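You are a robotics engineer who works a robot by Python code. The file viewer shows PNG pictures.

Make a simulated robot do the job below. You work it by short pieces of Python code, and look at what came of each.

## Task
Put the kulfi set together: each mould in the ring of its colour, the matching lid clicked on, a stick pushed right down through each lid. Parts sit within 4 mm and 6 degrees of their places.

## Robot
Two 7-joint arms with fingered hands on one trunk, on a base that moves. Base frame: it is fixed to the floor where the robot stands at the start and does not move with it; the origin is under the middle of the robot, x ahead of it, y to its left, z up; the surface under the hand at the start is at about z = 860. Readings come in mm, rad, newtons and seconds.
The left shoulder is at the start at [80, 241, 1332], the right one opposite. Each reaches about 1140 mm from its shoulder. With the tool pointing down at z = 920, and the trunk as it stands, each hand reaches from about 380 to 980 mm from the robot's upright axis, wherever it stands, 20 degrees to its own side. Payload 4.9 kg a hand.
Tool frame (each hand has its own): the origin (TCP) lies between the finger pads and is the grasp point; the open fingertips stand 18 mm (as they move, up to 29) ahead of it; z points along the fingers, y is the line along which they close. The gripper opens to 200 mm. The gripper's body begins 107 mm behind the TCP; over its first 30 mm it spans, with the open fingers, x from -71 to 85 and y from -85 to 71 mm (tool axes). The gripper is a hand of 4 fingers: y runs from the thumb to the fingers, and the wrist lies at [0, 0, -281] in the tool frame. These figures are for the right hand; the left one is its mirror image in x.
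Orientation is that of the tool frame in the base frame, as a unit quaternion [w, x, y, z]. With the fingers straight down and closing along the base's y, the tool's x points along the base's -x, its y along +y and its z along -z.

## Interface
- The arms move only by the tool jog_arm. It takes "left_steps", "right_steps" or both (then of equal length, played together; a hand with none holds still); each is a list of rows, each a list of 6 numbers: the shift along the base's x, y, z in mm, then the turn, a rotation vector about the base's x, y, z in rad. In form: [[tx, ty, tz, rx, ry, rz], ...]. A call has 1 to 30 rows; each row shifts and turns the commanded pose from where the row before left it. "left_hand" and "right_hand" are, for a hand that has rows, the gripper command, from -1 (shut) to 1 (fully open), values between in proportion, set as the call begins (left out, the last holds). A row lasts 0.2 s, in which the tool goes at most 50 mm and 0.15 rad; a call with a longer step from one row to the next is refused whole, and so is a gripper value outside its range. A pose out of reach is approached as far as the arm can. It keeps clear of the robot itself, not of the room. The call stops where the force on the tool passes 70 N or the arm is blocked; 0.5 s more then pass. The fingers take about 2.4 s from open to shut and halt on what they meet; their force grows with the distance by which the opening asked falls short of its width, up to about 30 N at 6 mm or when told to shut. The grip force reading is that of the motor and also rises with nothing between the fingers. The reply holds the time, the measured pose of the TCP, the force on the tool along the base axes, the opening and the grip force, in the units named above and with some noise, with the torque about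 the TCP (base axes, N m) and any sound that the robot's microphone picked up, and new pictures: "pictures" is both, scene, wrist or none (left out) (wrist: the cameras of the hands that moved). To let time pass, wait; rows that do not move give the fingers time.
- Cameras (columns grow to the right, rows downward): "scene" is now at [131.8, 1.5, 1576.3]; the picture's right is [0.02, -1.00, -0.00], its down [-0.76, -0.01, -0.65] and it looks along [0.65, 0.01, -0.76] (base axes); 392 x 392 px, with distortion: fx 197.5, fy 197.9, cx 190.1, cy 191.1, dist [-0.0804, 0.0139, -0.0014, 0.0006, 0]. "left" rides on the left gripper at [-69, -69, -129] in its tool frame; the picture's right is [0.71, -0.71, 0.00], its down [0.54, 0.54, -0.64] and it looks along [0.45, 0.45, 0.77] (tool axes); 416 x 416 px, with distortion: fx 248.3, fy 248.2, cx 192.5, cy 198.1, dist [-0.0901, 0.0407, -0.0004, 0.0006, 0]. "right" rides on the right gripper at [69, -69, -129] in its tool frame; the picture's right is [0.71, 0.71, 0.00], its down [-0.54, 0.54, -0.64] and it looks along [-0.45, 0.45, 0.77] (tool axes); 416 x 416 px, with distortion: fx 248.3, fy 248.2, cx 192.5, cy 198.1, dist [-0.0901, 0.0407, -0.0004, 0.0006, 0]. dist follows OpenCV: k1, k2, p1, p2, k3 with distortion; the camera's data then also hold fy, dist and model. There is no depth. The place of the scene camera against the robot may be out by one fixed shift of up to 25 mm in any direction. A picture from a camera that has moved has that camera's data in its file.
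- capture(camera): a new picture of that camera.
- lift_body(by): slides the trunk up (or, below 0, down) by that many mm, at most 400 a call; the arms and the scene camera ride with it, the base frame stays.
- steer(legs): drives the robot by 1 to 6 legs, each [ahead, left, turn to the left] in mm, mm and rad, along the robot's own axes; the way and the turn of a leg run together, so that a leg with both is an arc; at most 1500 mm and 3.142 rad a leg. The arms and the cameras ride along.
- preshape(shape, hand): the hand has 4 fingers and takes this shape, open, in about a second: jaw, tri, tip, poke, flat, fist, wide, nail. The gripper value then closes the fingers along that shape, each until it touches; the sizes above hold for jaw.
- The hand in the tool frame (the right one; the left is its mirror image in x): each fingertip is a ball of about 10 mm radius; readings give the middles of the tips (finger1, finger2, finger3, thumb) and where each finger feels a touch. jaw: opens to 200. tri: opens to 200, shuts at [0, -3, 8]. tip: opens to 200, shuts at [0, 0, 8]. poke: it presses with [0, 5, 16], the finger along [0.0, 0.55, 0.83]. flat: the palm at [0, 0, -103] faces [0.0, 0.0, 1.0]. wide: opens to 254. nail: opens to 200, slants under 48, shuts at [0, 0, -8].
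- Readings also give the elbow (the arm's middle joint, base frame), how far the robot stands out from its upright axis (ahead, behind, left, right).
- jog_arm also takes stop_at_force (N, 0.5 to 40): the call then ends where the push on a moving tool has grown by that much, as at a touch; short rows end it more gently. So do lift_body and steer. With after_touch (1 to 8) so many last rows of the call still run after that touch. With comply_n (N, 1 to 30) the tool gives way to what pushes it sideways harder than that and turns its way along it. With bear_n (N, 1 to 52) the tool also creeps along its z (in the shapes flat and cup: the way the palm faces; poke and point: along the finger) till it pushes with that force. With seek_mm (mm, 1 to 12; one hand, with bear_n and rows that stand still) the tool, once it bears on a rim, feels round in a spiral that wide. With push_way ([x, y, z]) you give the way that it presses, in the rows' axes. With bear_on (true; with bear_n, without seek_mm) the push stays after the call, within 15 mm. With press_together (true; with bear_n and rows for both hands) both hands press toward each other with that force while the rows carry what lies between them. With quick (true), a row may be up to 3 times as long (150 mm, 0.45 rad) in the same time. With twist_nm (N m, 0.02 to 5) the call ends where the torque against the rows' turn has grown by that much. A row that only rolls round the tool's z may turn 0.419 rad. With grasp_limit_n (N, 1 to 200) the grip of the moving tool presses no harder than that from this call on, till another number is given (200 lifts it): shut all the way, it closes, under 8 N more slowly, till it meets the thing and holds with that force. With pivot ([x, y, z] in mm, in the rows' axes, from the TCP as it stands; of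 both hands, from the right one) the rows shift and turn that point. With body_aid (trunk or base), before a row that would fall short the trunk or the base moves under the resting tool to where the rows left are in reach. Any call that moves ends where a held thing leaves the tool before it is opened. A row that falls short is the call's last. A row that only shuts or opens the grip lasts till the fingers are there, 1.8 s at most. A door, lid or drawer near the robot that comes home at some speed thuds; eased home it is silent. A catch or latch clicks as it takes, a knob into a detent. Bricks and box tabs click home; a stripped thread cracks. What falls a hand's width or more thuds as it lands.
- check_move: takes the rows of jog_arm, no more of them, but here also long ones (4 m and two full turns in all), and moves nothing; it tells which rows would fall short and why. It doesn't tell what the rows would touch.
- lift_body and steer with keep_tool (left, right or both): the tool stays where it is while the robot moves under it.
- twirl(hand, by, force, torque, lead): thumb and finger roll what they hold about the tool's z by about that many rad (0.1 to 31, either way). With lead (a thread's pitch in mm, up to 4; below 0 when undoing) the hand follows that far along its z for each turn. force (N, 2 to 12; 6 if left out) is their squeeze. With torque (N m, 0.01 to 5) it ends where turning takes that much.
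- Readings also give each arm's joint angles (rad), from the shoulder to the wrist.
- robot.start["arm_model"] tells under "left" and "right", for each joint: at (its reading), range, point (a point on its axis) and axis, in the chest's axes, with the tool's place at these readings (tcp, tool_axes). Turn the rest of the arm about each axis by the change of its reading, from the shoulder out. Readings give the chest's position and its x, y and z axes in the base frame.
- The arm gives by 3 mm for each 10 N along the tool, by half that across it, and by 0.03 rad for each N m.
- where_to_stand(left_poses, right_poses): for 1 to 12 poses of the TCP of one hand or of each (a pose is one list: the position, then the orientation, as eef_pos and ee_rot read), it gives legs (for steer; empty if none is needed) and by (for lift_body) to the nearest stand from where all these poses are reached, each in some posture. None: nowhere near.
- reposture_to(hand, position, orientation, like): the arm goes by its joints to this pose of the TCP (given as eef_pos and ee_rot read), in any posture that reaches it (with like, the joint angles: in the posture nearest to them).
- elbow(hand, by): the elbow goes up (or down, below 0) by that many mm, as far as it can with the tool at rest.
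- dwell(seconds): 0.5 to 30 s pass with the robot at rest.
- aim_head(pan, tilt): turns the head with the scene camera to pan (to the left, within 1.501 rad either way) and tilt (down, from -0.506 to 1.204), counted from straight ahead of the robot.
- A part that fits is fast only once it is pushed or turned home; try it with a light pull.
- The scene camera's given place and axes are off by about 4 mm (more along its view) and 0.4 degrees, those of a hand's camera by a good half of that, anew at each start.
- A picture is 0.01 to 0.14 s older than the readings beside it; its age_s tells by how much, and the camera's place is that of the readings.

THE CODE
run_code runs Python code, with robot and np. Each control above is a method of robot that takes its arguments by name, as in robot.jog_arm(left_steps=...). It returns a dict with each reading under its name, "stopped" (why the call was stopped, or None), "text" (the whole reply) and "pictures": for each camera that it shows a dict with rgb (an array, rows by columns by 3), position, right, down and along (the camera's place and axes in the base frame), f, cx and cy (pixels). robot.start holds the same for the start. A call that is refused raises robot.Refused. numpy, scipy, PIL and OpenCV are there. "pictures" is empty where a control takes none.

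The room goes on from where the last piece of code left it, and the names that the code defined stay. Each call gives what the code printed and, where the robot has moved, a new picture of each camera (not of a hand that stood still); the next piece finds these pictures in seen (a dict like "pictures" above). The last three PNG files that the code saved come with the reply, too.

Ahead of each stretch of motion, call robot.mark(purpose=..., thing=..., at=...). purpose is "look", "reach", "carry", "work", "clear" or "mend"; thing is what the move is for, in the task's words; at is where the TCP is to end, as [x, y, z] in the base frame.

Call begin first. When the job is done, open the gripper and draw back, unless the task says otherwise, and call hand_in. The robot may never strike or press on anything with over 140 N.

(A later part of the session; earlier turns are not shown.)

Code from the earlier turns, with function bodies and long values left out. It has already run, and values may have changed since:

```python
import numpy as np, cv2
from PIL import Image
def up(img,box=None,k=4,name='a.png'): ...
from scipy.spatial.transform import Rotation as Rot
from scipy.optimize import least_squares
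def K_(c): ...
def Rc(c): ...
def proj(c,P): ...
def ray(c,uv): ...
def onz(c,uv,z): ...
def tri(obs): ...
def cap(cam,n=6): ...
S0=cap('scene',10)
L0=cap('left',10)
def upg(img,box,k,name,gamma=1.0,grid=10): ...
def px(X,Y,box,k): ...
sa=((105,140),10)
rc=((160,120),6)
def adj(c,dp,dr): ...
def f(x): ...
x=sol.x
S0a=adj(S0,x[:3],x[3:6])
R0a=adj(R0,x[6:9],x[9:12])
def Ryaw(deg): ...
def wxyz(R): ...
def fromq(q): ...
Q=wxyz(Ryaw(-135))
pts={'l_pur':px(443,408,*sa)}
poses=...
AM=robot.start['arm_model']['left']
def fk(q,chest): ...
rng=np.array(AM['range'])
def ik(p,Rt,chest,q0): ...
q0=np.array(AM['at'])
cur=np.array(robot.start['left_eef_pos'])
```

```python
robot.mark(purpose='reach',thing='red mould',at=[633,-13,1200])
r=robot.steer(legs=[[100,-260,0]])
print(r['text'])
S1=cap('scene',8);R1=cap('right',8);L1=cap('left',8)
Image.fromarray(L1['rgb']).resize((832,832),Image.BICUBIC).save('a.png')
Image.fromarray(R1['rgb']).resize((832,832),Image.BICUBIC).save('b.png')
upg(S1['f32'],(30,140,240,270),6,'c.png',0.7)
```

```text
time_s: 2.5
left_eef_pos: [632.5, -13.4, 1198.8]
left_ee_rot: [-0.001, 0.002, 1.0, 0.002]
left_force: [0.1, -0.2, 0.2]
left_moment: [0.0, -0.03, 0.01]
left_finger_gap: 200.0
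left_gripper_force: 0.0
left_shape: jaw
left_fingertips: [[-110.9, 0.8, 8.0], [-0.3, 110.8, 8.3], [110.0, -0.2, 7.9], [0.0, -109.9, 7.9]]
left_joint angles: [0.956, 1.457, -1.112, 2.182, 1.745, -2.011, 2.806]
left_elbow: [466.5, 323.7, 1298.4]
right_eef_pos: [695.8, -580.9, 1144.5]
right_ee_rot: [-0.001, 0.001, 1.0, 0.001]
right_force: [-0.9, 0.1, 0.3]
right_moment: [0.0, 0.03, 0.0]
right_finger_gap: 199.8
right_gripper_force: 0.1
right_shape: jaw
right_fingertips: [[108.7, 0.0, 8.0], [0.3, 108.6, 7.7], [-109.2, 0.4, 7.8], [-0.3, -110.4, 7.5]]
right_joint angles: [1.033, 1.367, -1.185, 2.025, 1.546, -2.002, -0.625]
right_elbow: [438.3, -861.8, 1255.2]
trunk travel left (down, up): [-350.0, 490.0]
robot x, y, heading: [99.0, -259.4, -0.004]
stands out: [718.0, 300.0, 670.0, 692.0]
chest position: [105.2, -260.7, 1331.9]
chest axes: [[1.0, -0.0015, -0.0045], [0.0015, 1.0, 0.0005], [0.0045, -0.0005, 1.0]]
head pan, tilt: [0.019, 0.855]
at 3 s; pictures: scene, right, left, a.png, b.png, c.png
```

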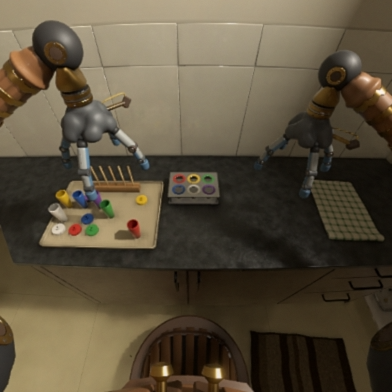

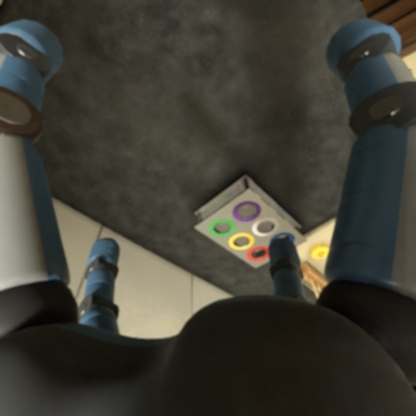

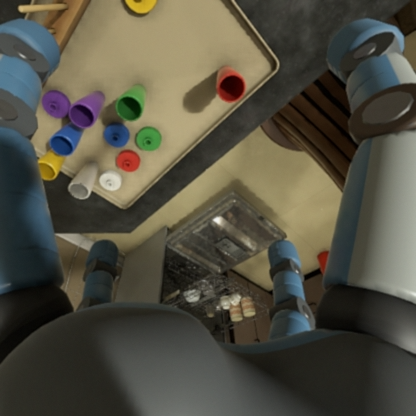

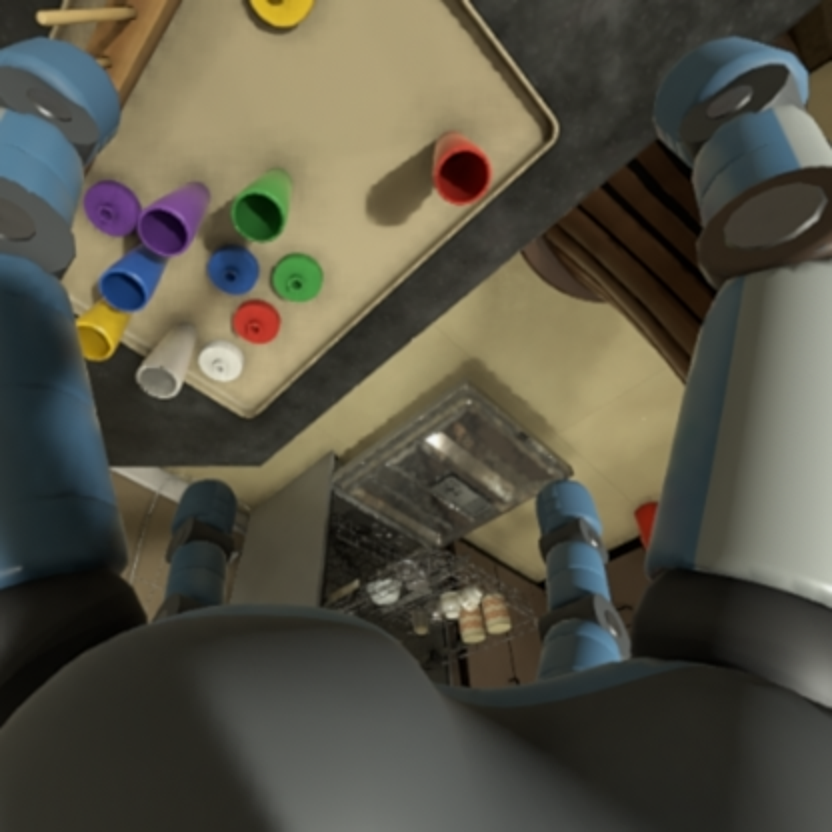

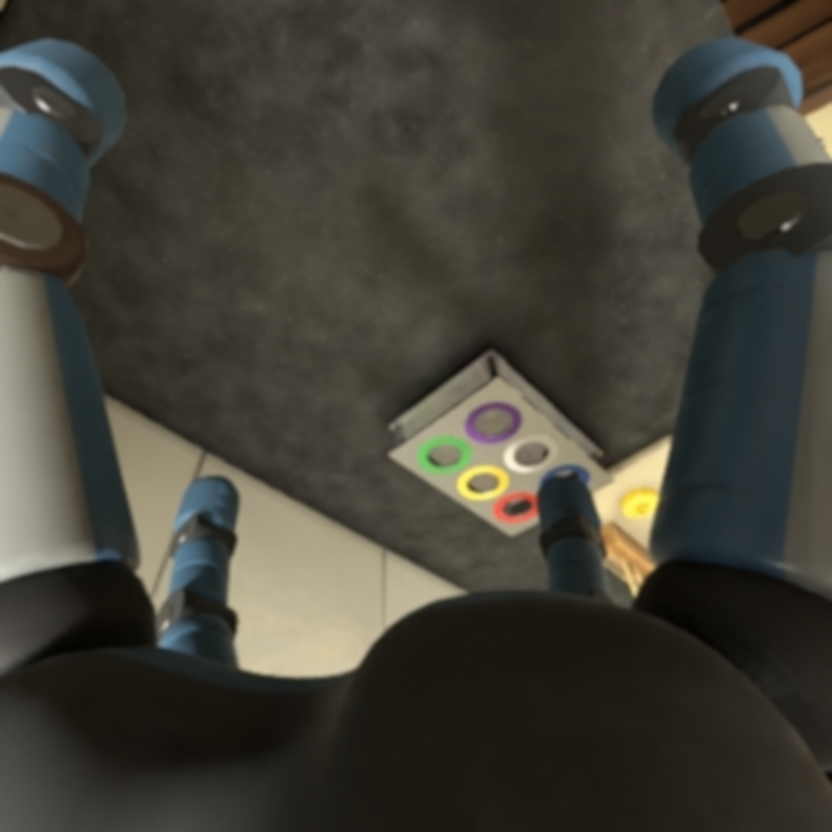

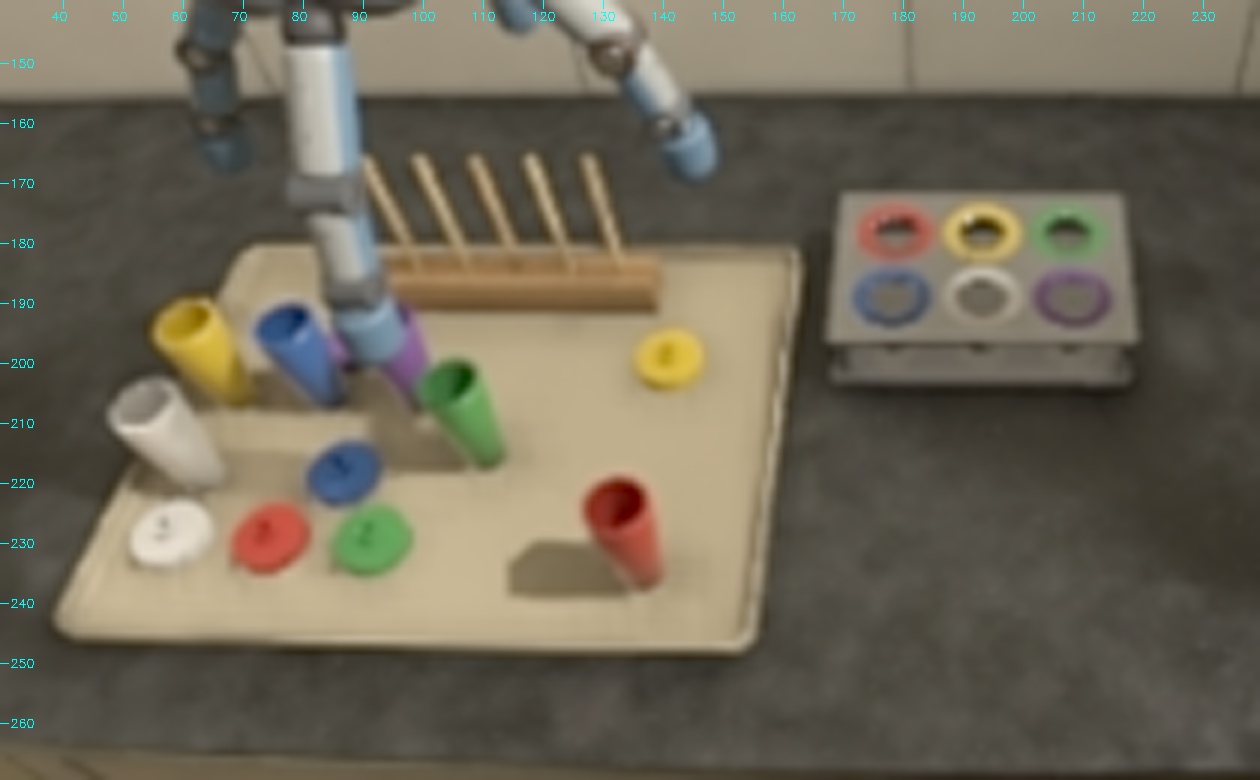

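```python
last=r
LOG=[]
def pos(): return np.array(last['left_eef_pos'],float)
def rot(): return fromq(last['left_ee_rot'])
def brief(r):
    keys=['time_s','left_eef_pos','left_ee_rot','left_force','left_moment','left_finger_gap','left_gripper_force','left_fingertips']
    print('stopped:',r['stopped'],'|',' '.join(f"{k.replace('left_','')}={r.get(k)}" for k in keys))
    known=('time_s','left_eef','left_ee_','left_force:','left_moment','left_finger_gap','left_gripper_force','left_shape','left_fingertips','left_joint','left_elbow','right_','trunk','robot x','stands','chest','head')
    for l in r['text'].split('\n'):
        if not l.startswith(known): print('   >',l)
def path_rows(wps,R1=None,vmax=42,amax=14,blend=40,p0=None,R0=None,rspan=(0,1),wmax=0.14):
    p0=pos() if p0 is None else p0; R0=rot() if R0 is None else R0
    W=[p0]+[np.array(w,float) for w in wps]
    pts=[W[0]]
    for i in range(1,len(W)-1):
        a,b,c=W[i-1],W[i],W[i+1]
        la,lc_=np.linalg.norm(b-a),np.linalg.norm(c-b)
        da=min(blend,la*(0.95 if i==1 else .5)); dc=min(blend,lc_*(0.95 if i==len(W)-2 else .5))
        s=b+(a-b)/max(la,1e-6)*da; e=b+(c-b)/max(lc_,1e-6)*dc
        for t in np.linspace(0,1,15): pts.append((1-t)**2*s+2*t*(1-t)*b+t*t*e)
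    pts.append(W[-1]); pts=np.array(pts)
    s=np.r_[0,np.cumsum(np.linalg.norm(np.diff(pts,axis=0),axis=1))]; L=s[-1]
    rv=np.zeros(3) if R1 is None else (R1*R0.inv()).as_rotvec()
    for n in range(2,61):
        k=np.arange(n); nr=max(1.,min(n/2,vmax/amax))
        v=np.minimum(np.minimum((k+.6)/nr,(n-k-.4)/nr),1); u=np.r_[0,np.cumsum(v)]/v.sum()
        ur=np.clip((u-rspan[0])/(rspan[1]-rspan[0]),0,1)
        if np.diff(u).max()*L<=vmax and np.diff(ur).max()*np.linalg.norm(rv)<=wmax and (np.diff(u)[0]*L<=amax): break
    P=np.c_[[np.interp(u*L,s,pts[:,j]) for j in range(3)]].T
    return [[float(a) for a in np.r_[dp,rv*du]] for dp,du in zip(np.diff(P,axis=0),np.diff(ur))]
def jog(rows,gap=None,quiet=False,**kw):
    global last
    if gap is not None: kw['left_hand']=float(np.clip(gap/100-1,-1,1))
    r=robot.jog_arm(left_steps=rows,**kw); last=r; LOG.append(r)
    if not quiet: brief(r)
    return r
def go(wps,yaw=None,R1=None,gap=None,vmax=42,amax=14,blend=40,rspan=(0,1),extra=0,**kw):
    if yaw is not None: R1=Ryaw(yaw)
    rows=path_rows(wps,R1,vmax,amax,blend,rspan=rspan)+[[0.]*6]*extra
    assert len(rows)<=30,len(rows)
    return jog(rows,gap,**kw)
def look(cam='left',n=5):
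    c=cap(cam,n); c['tcp']=pos(); c['rot']=rot(); c['tips']=np.array(last['left_fingertips']); return c
def show(c,name='a.png',k=2): Image.fromarray(cv2.resize(c['rgb'],None,fx=k,fy=k,interpolation=cv2.INTER_CUBIC)).save(name)
print(onz(adj(L1,x[12:15],x[15:18]),(231,86.5),950.7))
robot.mark(purpose='reach',thing='red mould',at=[587,-48,944])
go([[587,-48,1010]],yaw=-135,gap=76)
L2=look(); show(L2)
```

```text
[[589.22945492 -51.0323307  950.7       ]]
stopped: None | time_s=7.5 eef_pos=[586.0, -46.6, 1009.8] ee_rot=[0.001, 0.923, 0.385, -0.002] force=[-0.4, 0.2, 0.2] moment=[0.02, 0.01, -0.01] finger_gap=74.9 gripper_force=0.1 fingertips=[[-47.4, -0.1, 8.1], [0.4, 46.7, 7.7], [47.2, -0.4, 8.2], [-0.1, -48.5, 7.3]]
   > left joints allow a turn about the tool's z of: [3.491, -2.443]
at 8 s; pictures: scene, left, a.png
```

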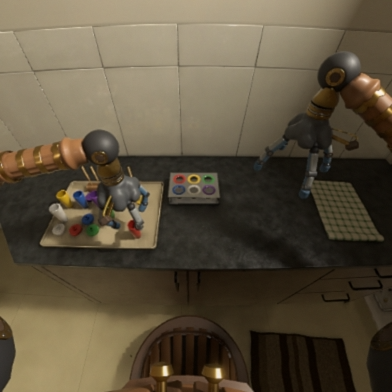

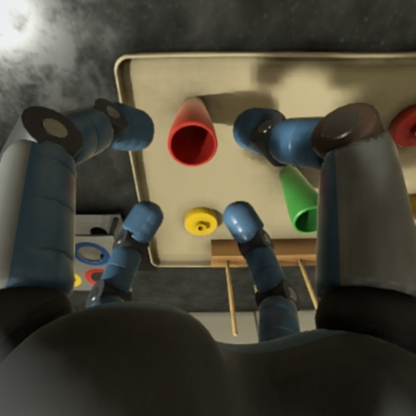

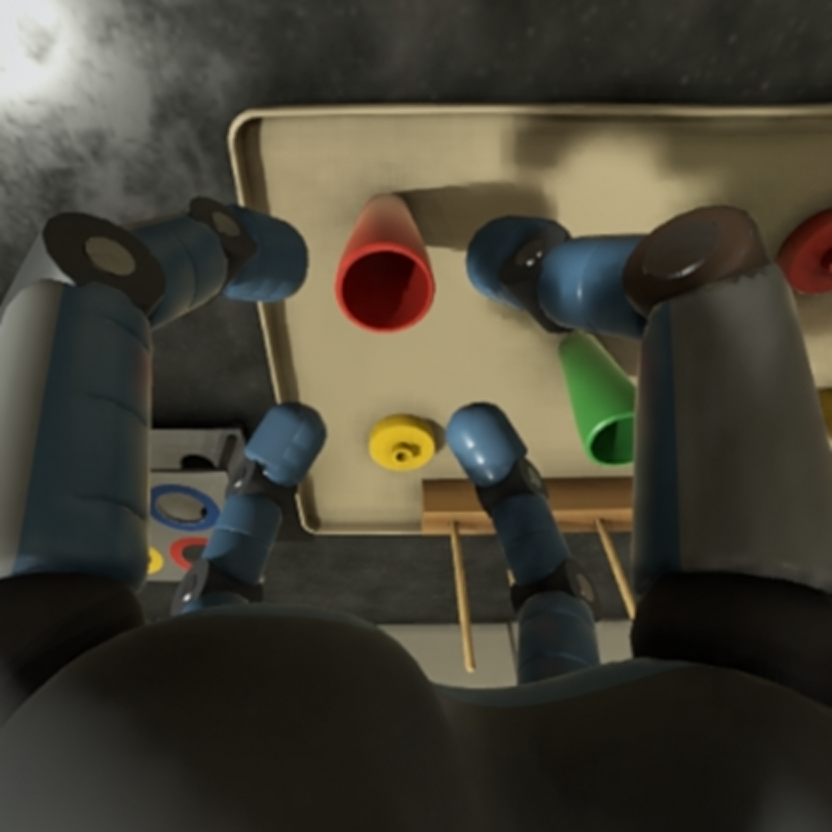

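```python
from scipy.ndimage import map_coordinates
L0['tcp']=np.array(robot.start['left_eef_pos']);L0['rot']=fromq(robot.start['left_ee_rot'])
L1['tcp']=np.array([632.5,-13.4,1198.8]);L1['rot']=fromq([-0.001,0.002,1.0,0.002])
for c in (L0,L1,L2):
    print(c['rot'].inv().apply(c['position']-c['tcp']).round(2),c['rot'].inv().apply(c['along']).round(4),c['rot'].inv().apply(c['right']).round(4))
for i in range(3):
    c=robot.capture(camera='left')['pictures']['left']; print(c['position'],c['along'],c['right'])
print(last['left_ee_rot'],type(last['left_ee_rot']))
TH=np.linspace(0,2*np.pi,180,endpoint=False)
def circ(cx,cy,z,R,ax=None):
    P=np.c_[R*np.cos(TH),R*np.sin(TH),np.zeros(len(TH))]
    return P+np.array([cx,cy,z])
def adjc(c,p6):
    # correction in camera axes
    R=Rc(c); return adj(c,R.T@p6[:3],R.T@p6[3:6])
def hull_samples(uv,step=1.5):
    h=cv2.convexHull(uv.astype(np.float32)).reshape(-1,2).astype(float)
    h=np.r_[h,h[:1]]; s=np.r_[0,np.cumsum(np.linalg.norm(np.diff(h,axis=0),axis=1))]
    t=np.arange(0,s[-1],step); f=lambda t:np.c_[np.interp(t%s[-1],s,h[:,0]),np.interp(t%s[-1],s,h[:,1])]
    p=f(t); d=f(t+.5)-f(t-.5); d/=np.linalg.norm(d,axis=1,keepdims=True); n=np.c_[d[:,1],-d[:,0]]
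    if np.mean(np.sum(n*(p-p.mean(0)),1))<0: n=-n
    return p,n
def edges(c,P3,w=2.5,step=1.5,minc=25,sel=None):
    p,n=hull_samples(proj(c,P3),step); img=c['f32']; H,W=img.shape[:2]
    ts=np.arange(-w-1,w+1.01,.25); out=[]
    for a,b in zip(p,n):
        if sel is not None and not sel(a,b): continue
        q=a+ts[:,None]*b
        if q.min()<0 or q[:,0].max()>W-1 or q[:,1].max()>H-1: continue
        pr=np.stack([map_coordinates(img[...,k],[q[:,1],q[:,0]],order=1) for k in range(3)],1)
        g=np.linalg.norm(pr[8:]-pr[:-8],axis=1); tg=ts[4:-4]
        i=g.argmax()
        if i==0 or i==len(g)-1 or g[i]<minc: continue
        lo=i;hi=i
        while lo>0 and g[lo-1]>0.75*g[i]: lo-=1
        while hi<len(g)-1 and g[hi+1]>0.75*g[i]: hi+=1
        ww=g[lo:hi+1]-0.75*g[i]; t=(tg[lo:hi+1]*ww).sum()/ww.sum()
        out.append(np.r_[a+t*b,b])
    return np.array(out).reshape(-1,4)
def sres(c,P3,E):
    uv=proj(c,P3); return (E[:,:2]*E[:,2:]).sum(1)-(E[:,2:]@uv.T).max(1)
def overlay(c,curves,pts=(),box=None,k=4,name='a.png',gamma=0.85):
    H,W=c['rgb'].shape[:2]; box=box or (0,0,W,H); x0,y0,x1,y1=box
    im=upg(c['f32'],box,k,name,gamma,grid=10 if k>=4 else 20)
    for P in curves:
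        for u,v in proj(c,P)[::2]:
            X,Y=int(round((u-x0+.5)*k)),int(round((v-y0+.5)*k))
            if 0<=X<im.shape[1] and 0<=Y<im.shape[0]: im[Y,X]=(0,255,255)
    for E in pts:
        for u,v in E[:,:2]: cv2.circle(im,(int(round((u-x0+.5)*k)),int(round((v-y0+.5)*k))),1,(255,0,255),-1)
    Image.fromarray(im).save(name); return im
G=dict(zt=950.7,Rt=21.5,zb=862.,Rb=12.)
M={'red':[587,-49],'green':[676,80],'purple':[725,140],'blue':[724,211],'yellow':[722,287],'white':[651,282]}
def mould(xy,G): return np.r_[circ(*xy,G['zt'],G['Rt']),circ(*xy,G['zb'],G['Rb'])]
overlay(L1,[mould(v,G) for v in M.values()],box=(30,50,260,210),k=5,name='a.png')
overlay(L2,[mould(v,G) for v in M.values()],box=(150,85,330,250),k=6,name='b.png')
```

```text
[ -70.39  -70.95 -127.43] [0.4548 0.4518 0.7675] [ 0.7058 -0.7084 -0.0011]
[ -69.83  -71.81 -127.73] [0.4543 0.4531 0.767 ] [ 7.061e-01 -7.081e-01  2.000e-04]
[ -70.74  -67.84 -128.21] [0.456  0.4554 0.7646] [ 0.7088 -0.7054 -0.0026]
[ 488.4  -48.7 1138.3] [ 0.6422  0.001  -0.7665] [-2.6e-03  1.0e+00 -8.0e-04]
[ 488.4  -48.7 1138.3] [ 0.6422  0.001  -0.7665] [-2.6e-03  1.0e+00 -8.0e-04]
[ 488.4  -48.7 1138.3] [ 0.6422  0.001  -0.7665] [-2.6e-03  1.0e+00 -8.0e-04]
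[0.001, 0.923, 0.385, -0.002] <class 'list'>
at 8 s; pictures: a.png, b.png
```

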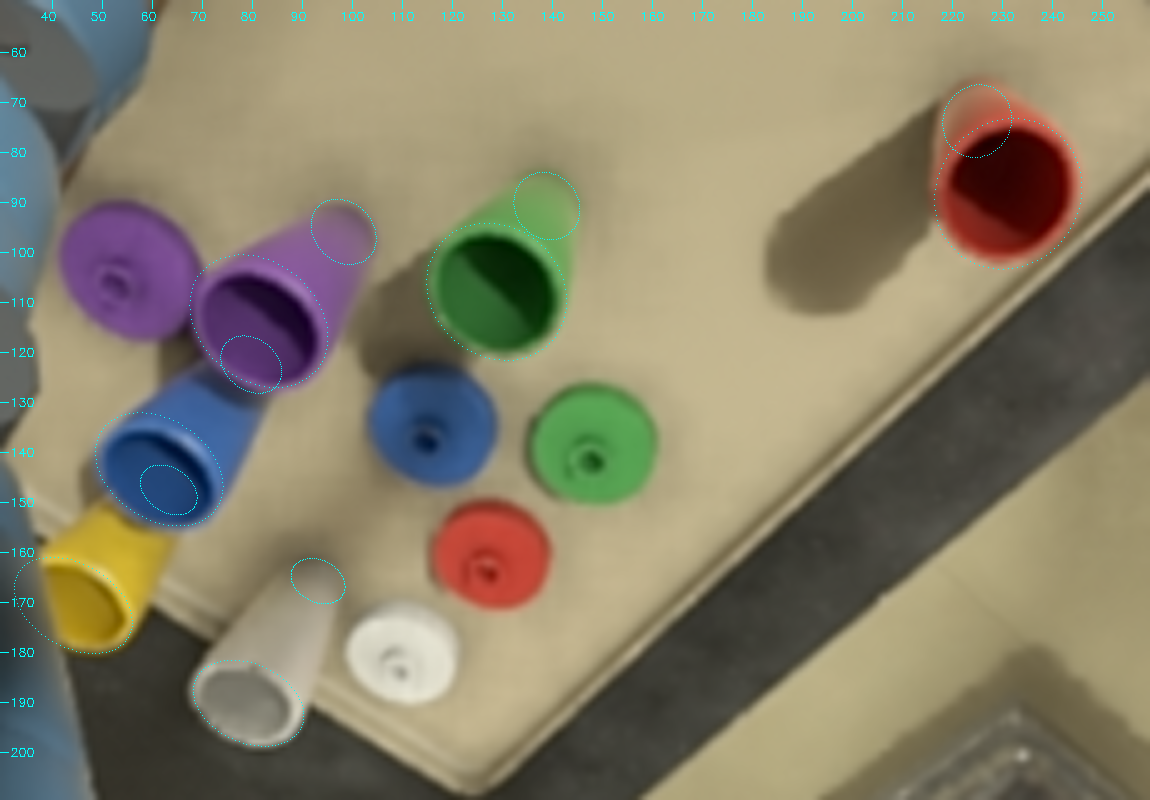

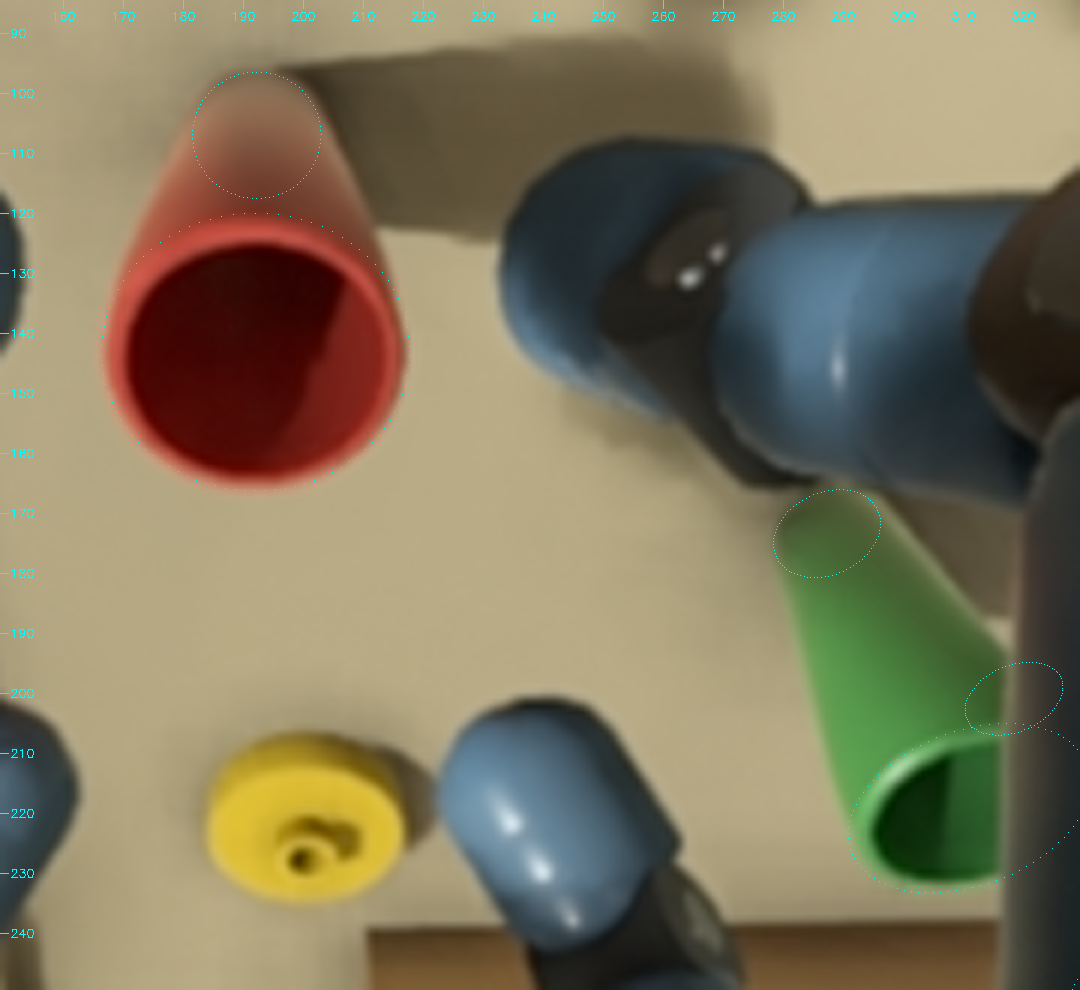

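```python
MOUNT_p=np.array([-69.3,-69.3,-128.6])
a_=np.array([0.4545,0.4545,0.766]);r_=np.array([0.7071,-0.7071,0]);a_/=np.linalg.norm(a_);d_=np.cross(a_,r_)
MOUNT_R=np.array([r_,d_,a_])  # rows: camera axes in tool frame
def campose(c):
    Rt=Rc(c).T@MOUNT_R
    return c['position']-Rt@MOUNT_p, Rot.from_matrix(Rt)
for c in (L0,L1,L2):
    p,R=campose(c); print(p.round(2),(p-c['tcp']).round(2),(R*c['rot'].inv()).as_rotvec().round(4))
def sphere(c,P,r):
    d=P-c['position'];D=np.linalg.norm(d);d=d/D
    u=np.cross(d,[0.3,0.5,0.8]);u/=np.linalg.norm(u);v=np.cross(d,u)
    return P-d*r*r/D+r*np.sqrt(1-r*r/D/D)*(np.cos(TH)[:,None]*u+np.sin(TH)[:,None]*v)
p,R=campose(L2)
overlay(L2,[sphere(L2,p+R.apply(t),10) for t in L2['tips']],box=(90,90,300,260),k=5,name='a.png')
# joint fit of moulds
def fit_moulds(views,M,G,cal,iters=3,free_cal=True):
    for it in range(iters):
        data=[]
        for c,ks in views:
            for k in ks:
                E=edges(adjc(c,cal),mould(M[k],G),w=2.5 if it==0 else 1.5)
                data.append((c,k,E))
        ks=sorted({k for _,k,_ in data}); gk=list(G)
        def f(x):
            g=dict(zip(gk,x[6:10])); m=dict(zip(ks,x[10:].reshape(-1,2)))
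            r=[sres(adjc(c,x[:6]),mould(m[k],g),E)/0.4 for c,k,E in data]
            return np.r_[np.concatenate(r),x[:3]/1.5,x[3:6]/0.003]
        x0=np.r_[cal,[G[k] for k in gk],np.ravel([M[k] for k in ks])]
        s=least_squares(f,x0,loss='soft_l1',x_scale=np.r_[[1]*3,[.003]*3,np.ones(len(x0)-6)])
        cal=s.x[:6];G=dict(zip(gk,s.x[6:10]));M=dict(M);M.update(dict(zip(ks,s.x[10:].reshape(-1,2))))
    return M,G,cal,data,s
M2,G2,cal,data,s=fit_moulds([(L0,['white']),(L1,['red','green','purple','white']),(L2,['red'])],M,G,np.zeros(6))
print({k:np.round(v,1) for k,v in M2.items()},{k:round(v,1) for k,v in G2.items()},cal.round(4),np.median(abs(s.fun))*.4)
overlay(adjc(L2,cal),[mould(M2['red'],G2)],[E for c,k,E in data if c is L2],box=(155,88,230,175),k=10,name='b.png')
overlay(adjc(L1,cal),[mould(v,G2) for v in M2.values()],[E for c,k,E in data if c is L1],box=(30,50,260,210),k=5,name='c.png')
```

```text
[ 533.75  244.82 1198.2 ] [ 1.05 -2.08 -1.4 ] [-0.0024 -0.0008  0.0019]
[ 633.07  -16.13 1197.77] [ 0.57 -2.73 -1.03] [-0.001  -0.0012  0.0014]
[ 586.31  -48.55 1009.63] [ 0.31 -1.95 -0.17] [ 0.0026 -0.0022 -0.0024]
{'red': array([588.8, -48.9]), 'green': array([676.4,  79.9]), 'purple': array([723.4, 142.7]), 'blue': array([724, 211]), 'yellow': array([722, 287]), 'white': array([651. , 283.1])} {'zt': np.float64(949.5), 'Rt': np.float64(20.9), 'zb': np.float64(861.0), 'Rb': np.float64(13.2)} [-7.5880e-01  2.8184e+00  1.6595e+00  6.2000e-03  2.5000e-03  1.0000e-03] 0.2904214396368303
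at 8 s; pictures: a.png, b.png, c.png
```

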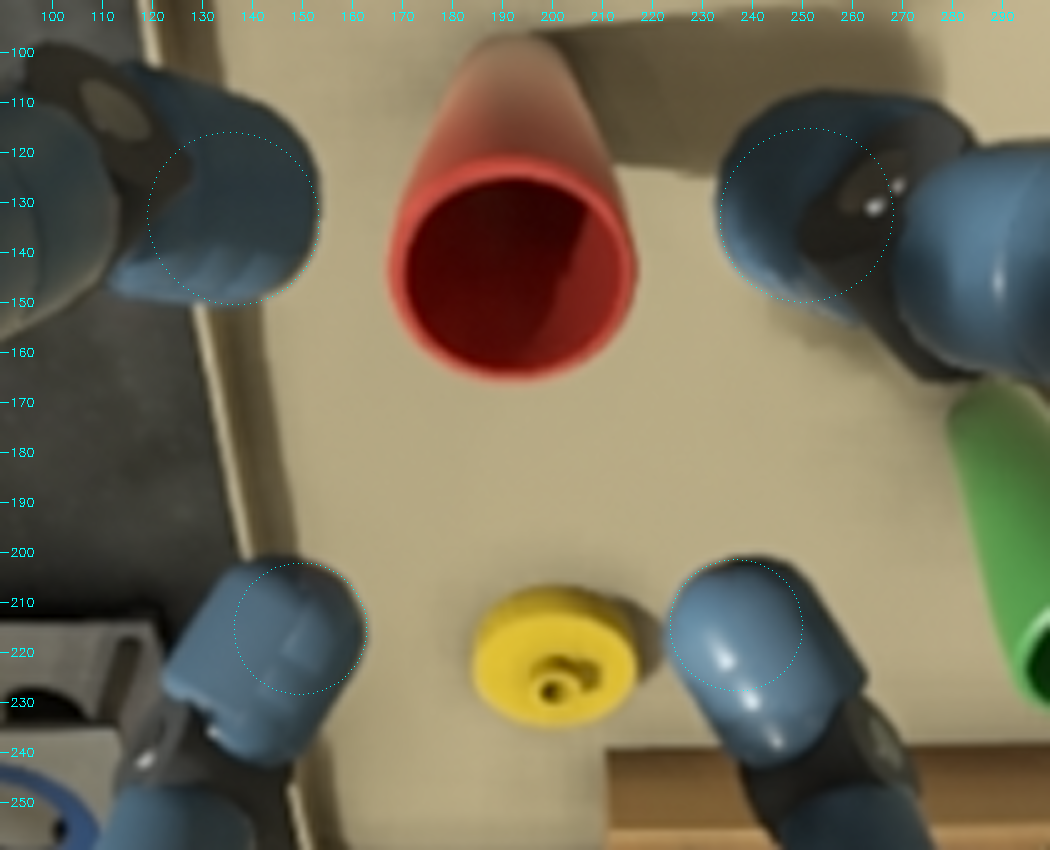

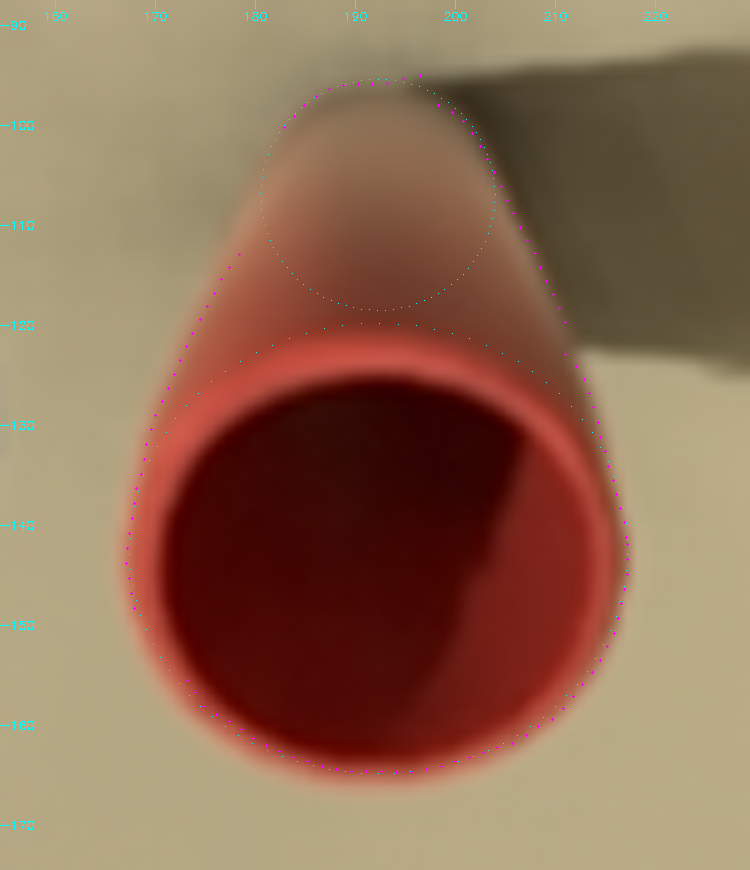

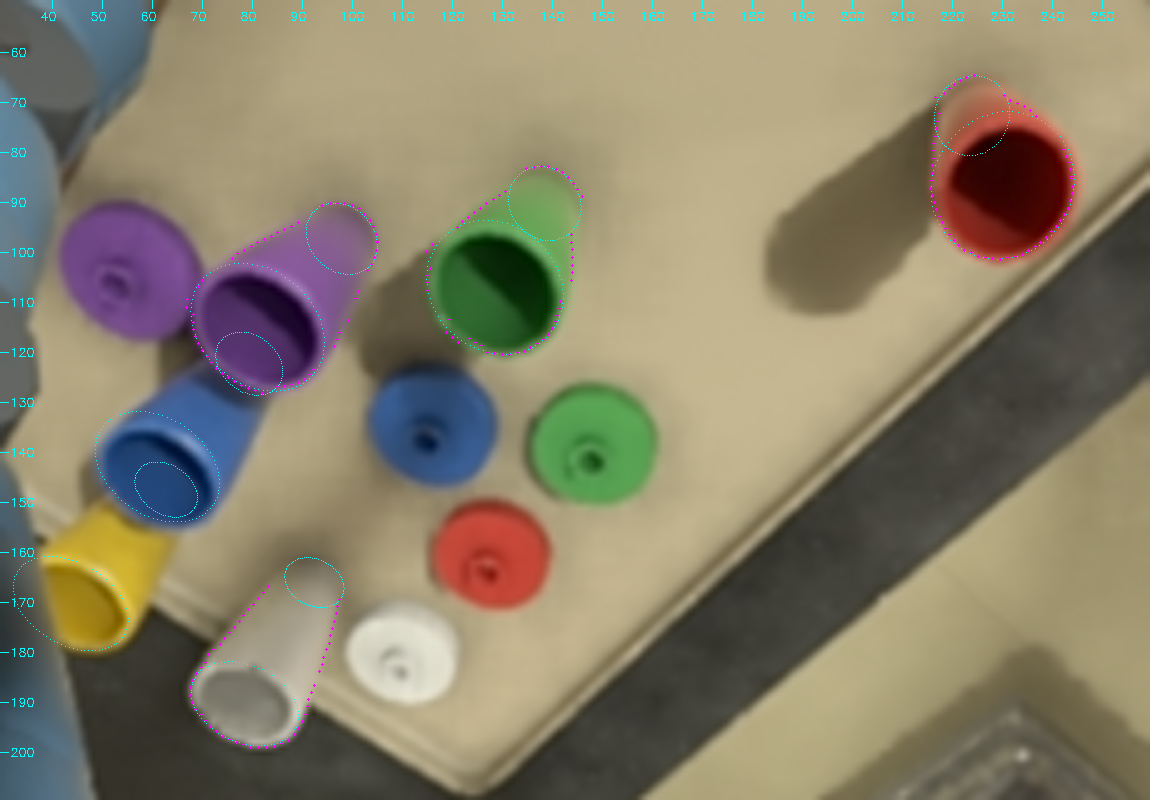

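```python
def fit_circle(views,p0,R0_,fixz=None,fixR=None,w=2.5,iters=4,cal=None,sel=None,minc=25):
    x=np.r_[p0,R0_].astype(float)
    if cal is not None: views=[adjc(c,cal) for c in views]
    for it in range(iters):
        Es=[edges(c,circ(*x),w=w if it<2 else 1.5,step=1.0,sel=sel,minc=minc) for c in views]
        def f(y):
            r=[sres(c,circ(*y),E)/0.3 for c,E in zip(views,Es)]
            if fixz is not None: r.append([(y[2]-fixz)*30])
            if fixR is not None: r.append([(y[3]-fixR)*30])
            return np.concatenate(r)
        s=least_squares(f,x,loss='soft_l1'); x=s.x
    return x,Es,np.median(abs(s.fun))*.3
xr,Es,e=fit_circle([L1,L2],[587.5,-49,950],18.3); print(xr.round(2),e,[len(E) for E in Es])
print(fit_circle([L2],[587.5,-49,950],18.3,fixz=950)[0].round(2),fit_circle([L1],[587.5,-49,950],18.3,fixz=950)[0].round(2))
print(fit_circle([L0,L1],[651,283,950],18.3)[0].round(2))
def camtcp():
    return campose(robot.capture(camera='left')['pictures']['left'])
def pos(): return camtcp()[0]
def rot(): return camtcp()[1]
def look(cam='left',n=5):
    c=cap(cam,n); c['tcp'],c['rot']=camtcp(); c['tips']=np.array(last['left_fingertips']); c['read']=np.array(last['left_eef_pos']); return c
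def where():
    p,R=camtcp(); print('tcp',p.round(2),'tilt/yaw',(R*Ryaw(-135).inv()).as_rotvec().round(4))
if abs(xr[2]-950)<3 and np.hypot(xr[0]-587.5,xr[1]+49)<2.5:
    go([[xr[0],xr[1],943]],yaw=-135,vmax=25,amax=8); where()
    L3=look(); show(L3)
```

```text
[587.68 -48.99 951.89  18.46] 0.20682592054951954 [78, 116]
[588.72 -48.91 950.    18.66] [586.95 -49.21 950.    18.52]
[650.99 283.74 952.3   19.39]
stopped: None | time_s=8.9 eef_pos=[587.8, -47.9, 944.7] ee_rot=[0.001, 0.923, 0.384, -0.002] force=[-0.1, -0.3, 0.4] moment=[-0.03, -0.03, -0.01] finger_gap=74.9 gripper_force=0.1 fingertips=[[-47.4, -0.1, 8.1], [0.4, 46.7, 7.7], [47.2, -0.4, 8.2], [-0.1, -48.5, 7.3]]
   > left joints allow a turn about the tool's z of: [3.491, -2.618]
tcp [588.35 -49.17 943.7 ] tilt/yaw [-0.002   0.002   0.0029]
at 9 s; pictures: scene, left, a.png
```

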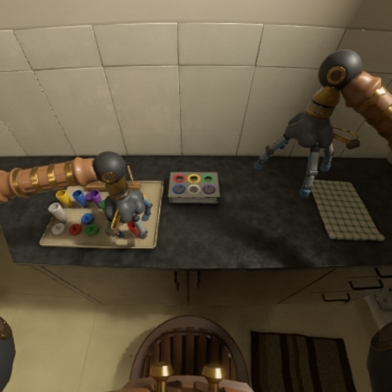

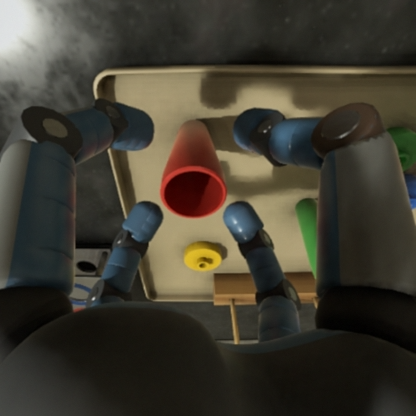

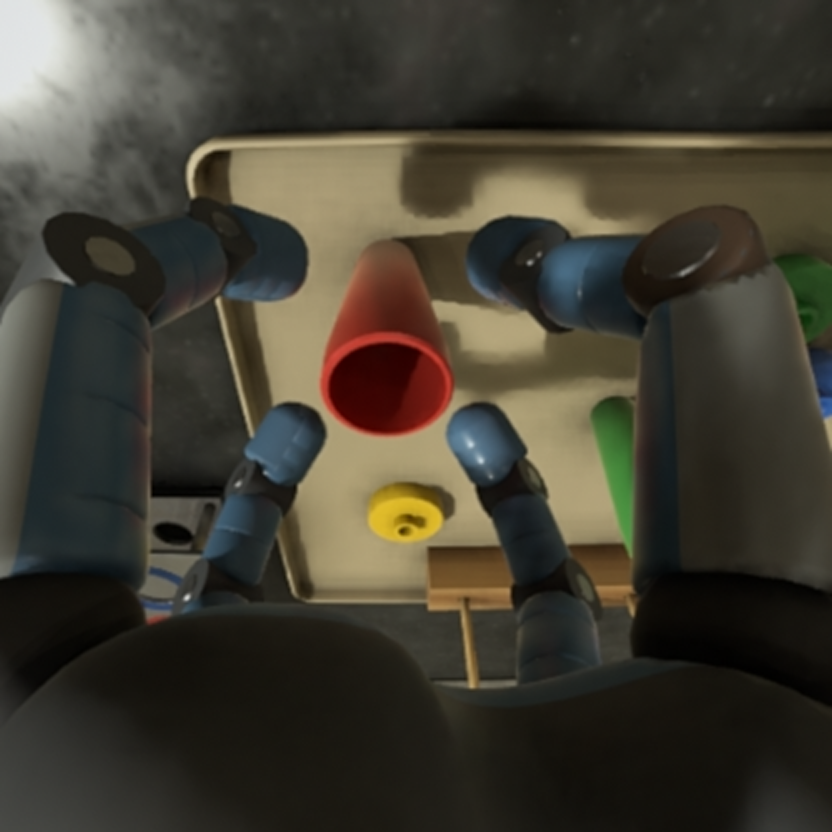

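```python
xr,Es,e=fit_circle([L1,L2,L3],[587.5,-49,951],18.5); print(xr.round(2),e,[len(E) for E in Es])
print(fit_circle([L2,L3],[587.5,-49,951],18.5)[0].round(2))
overlay(L3,[circ(*xr),circ(*xr[:3],21.5),circ(*xr[:2],861,13)],[Es[2]],box=(150,110,240,230),k=8,name='a.png')
if np.linalg.norm(xr[:2]-pos()[:2])<2.5:
    jog([[0.]*6],gap=0,grasp_limit_n=10); where()
    print(last['text'])
    L4=look(); show(L4,'b.png')
```

```text
[587.72 -48.78 953.68  18.29] 0.34769631534771867 [78, 119, 156]
[584.7  -48.82 957.56  17.77]
stopped: None | time_s=10.8 eef_pos=[587.9, -47.9, 944.7] ee_rot=[0.001, 0.923, 0.384, -0.002] force=[-0.3, 0.1, -0.4] moment=[-0.01, 0.04, -0.01] finger_gap=34.7 gripper_force=8.6 fingertips=[[-28.1, -0.2, 8.2], [-0.5, 28.0, 8.3], [27.0, -0.3, 7.3], [-0.2, -26.5, 8.3]]
   > left_mean force: [0.16, 0.12, 0.25]
   > left_touch: [[-21.2, -1.1, 8.2], [-0.8, 20.9, 7.3], [18.9, 1.4, 7.8], [0.9, -19.9, 7.3]]
   > left joints allow a turn about the tool's z of: [3.491, -2.618]
tcp [588.44 -49.08 943.67] tilt/yaw [-0.002   0.0013  0.0028]
time_s: 10.8
left_eef_pos: [587.9, -47.9, 944.7]
left_ee_rot: [0.001, 0.923, 0.384, -0.002]
left_force: [-0.3, 0.1, -0.4]
left_mean force: [0.16, 0.12, 0.25]
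left_moment: [-0.01, 0.04, -0.01]
left_finger_gap: 34.7
left_gripper_force: 8.6
left_shape: jaw
left_fingertips: [[-28.1, -0.2, 8.2], [-0.5, 28.0, 8.3], [27.0, -0.3, 7.3], [-0.2, -26.5, 8.3]]
left_touch: [[-21.2, -1.1, 8.2], [-0.8, 20.9, 7.3], [18.9, 1.4, 7.8], [0.9, -19.9, 7.3]]
left_joint angles: [1.047, 1.381, -1.758, 2.327, 1.304, -1.566, 0.515]
left_elbow: [432.8, 337.3, 1238.8]
right_eef_pos: [696.5, -581.0, 1145.2]
right_ee_rot: [-0.001, 0.001, 1.0, 0.001]
right_force: [0.1, -0.2, 0.0]
right_mean force: [-0.12, 0.04, 0.14]
right_moment: [-0.01, 0.01, 0.0]
right_finger_gap: 199.8
right_gripper_force: 0.1
right_shape: jaw
right_fingertips: [[108.7, 0.0, 8.0], [0.3, 108.6, 7.7], [-109.2, 0.4, 7.8], [-0.3, -110.4, 7.5]]
right_joint angles: [1.033, 1.368, -1.183, 2.023, 1.548, -2.004, -0.625]
right_elbow: [437.3, -860.6, 1259.6]
left joints allow a turn about the tool's z of: [3.491, -2.618]
trunk travel left (down, up): [-350.0, 490.0]
robot x, y, heading: [98.9, -259.2, -0.004]
stands out: [718.0, 300.0, 676.0, 691.0]
chest position: [104.8, -260.8, 1330.5]
chest axes: [[1.0, -0.0011, -0.0041], [0.0011, 1.0, 0.0002], [0.0041, -0.0002, 1.0]]
head pan, tilt: [0.019, 0.855]
at 11 s; pictures: scene, left, a.png, b.png
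```

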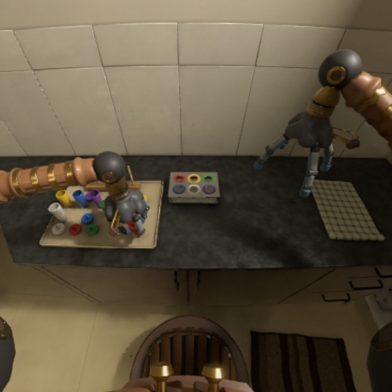

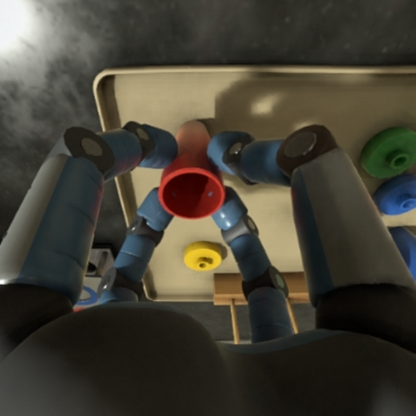

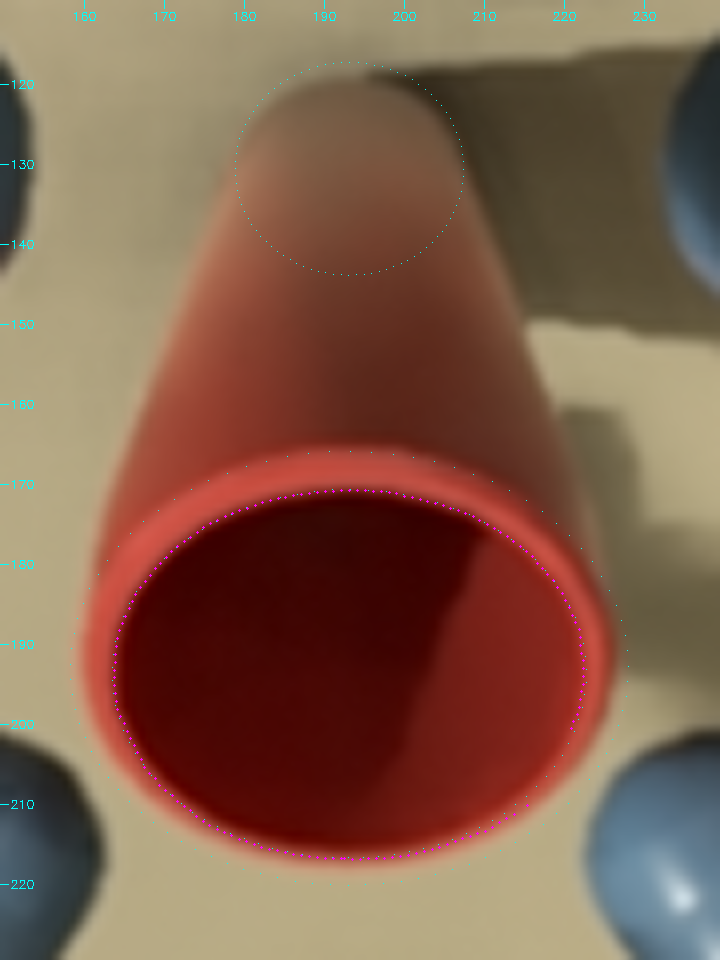

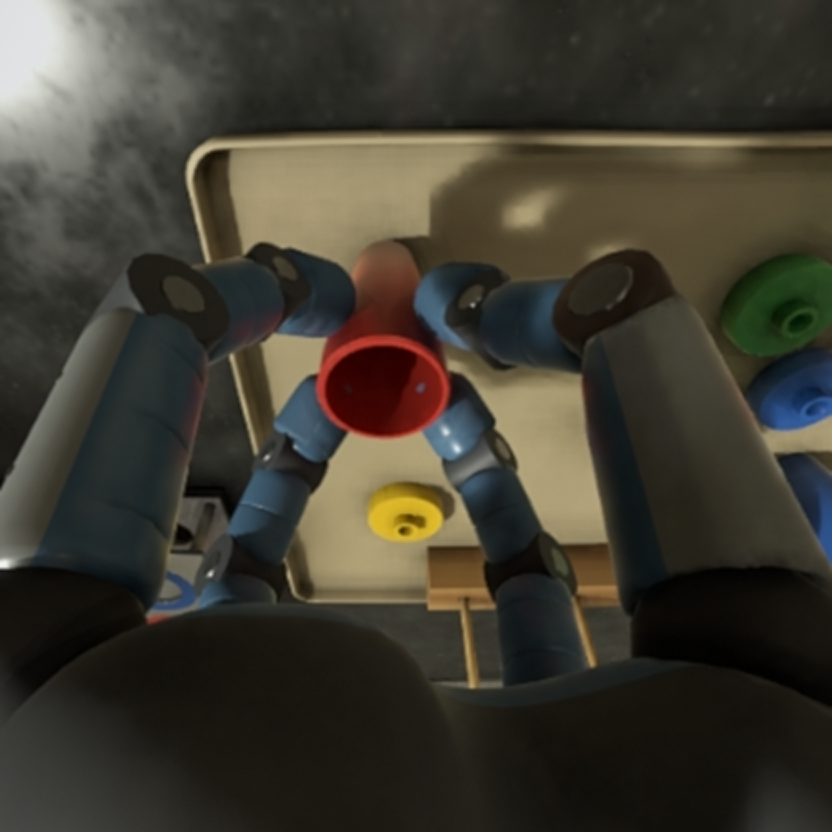

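```python
RING={'red':[857.1,-200.0],'yellow':[857.8,-266.2],'green':[858.6,-332.4],'blue':[791.1,-200.9],'white':[791.8,-267.0],'purple':[792.5,-333.1]}
ZP=908.5
robot.mark(purpose='carry',thing='red mould',at=[857,-200,944])
p=pos()
go([[p[0],p[1],1030],[857,-200,1020]],yaw=-135,blend=55); where()
L5=look()
overlay(L5,[circ(*v,ZP,29) for v in RING.values()]+[circ(*v,ZP,18.5) for v in RING.values()],box=(0,0,300,240),k=4,name='a.png')
```

```text
stopped: None | time_s=13.7 eef_pos=[856.6, -198.7, 1020.1] ee_rot=[-0.002, 0.925, 0.379, -0.001] force=[1.1, 0.3, 0.1] moment=[0.0, -0.01, -0.01] finger_gap=35.5 gripper_force=10.2 fingertips=[[-27.4, -0.4, 7.7], [-0.5, 28.0, 8.3], [27.0, -0.3, 7.3], [0.5, -26.6, 8.1]]
   > left_touch: [[-20.0, -0.6, 6.8], [-0.6, 21.0, 6.9], [20.1, 0.7, 7.1], [-0.4, -19.4, 6.9]]
   > left joints allow a turn about the tool's z of: [3.142, -2.793]
tcp [ 857.07 -201.29 1019.44] tilt/yaw [ 0.0016  0.0026 -0.0061]
at 14 s; pictures: scene, left, a.png
```

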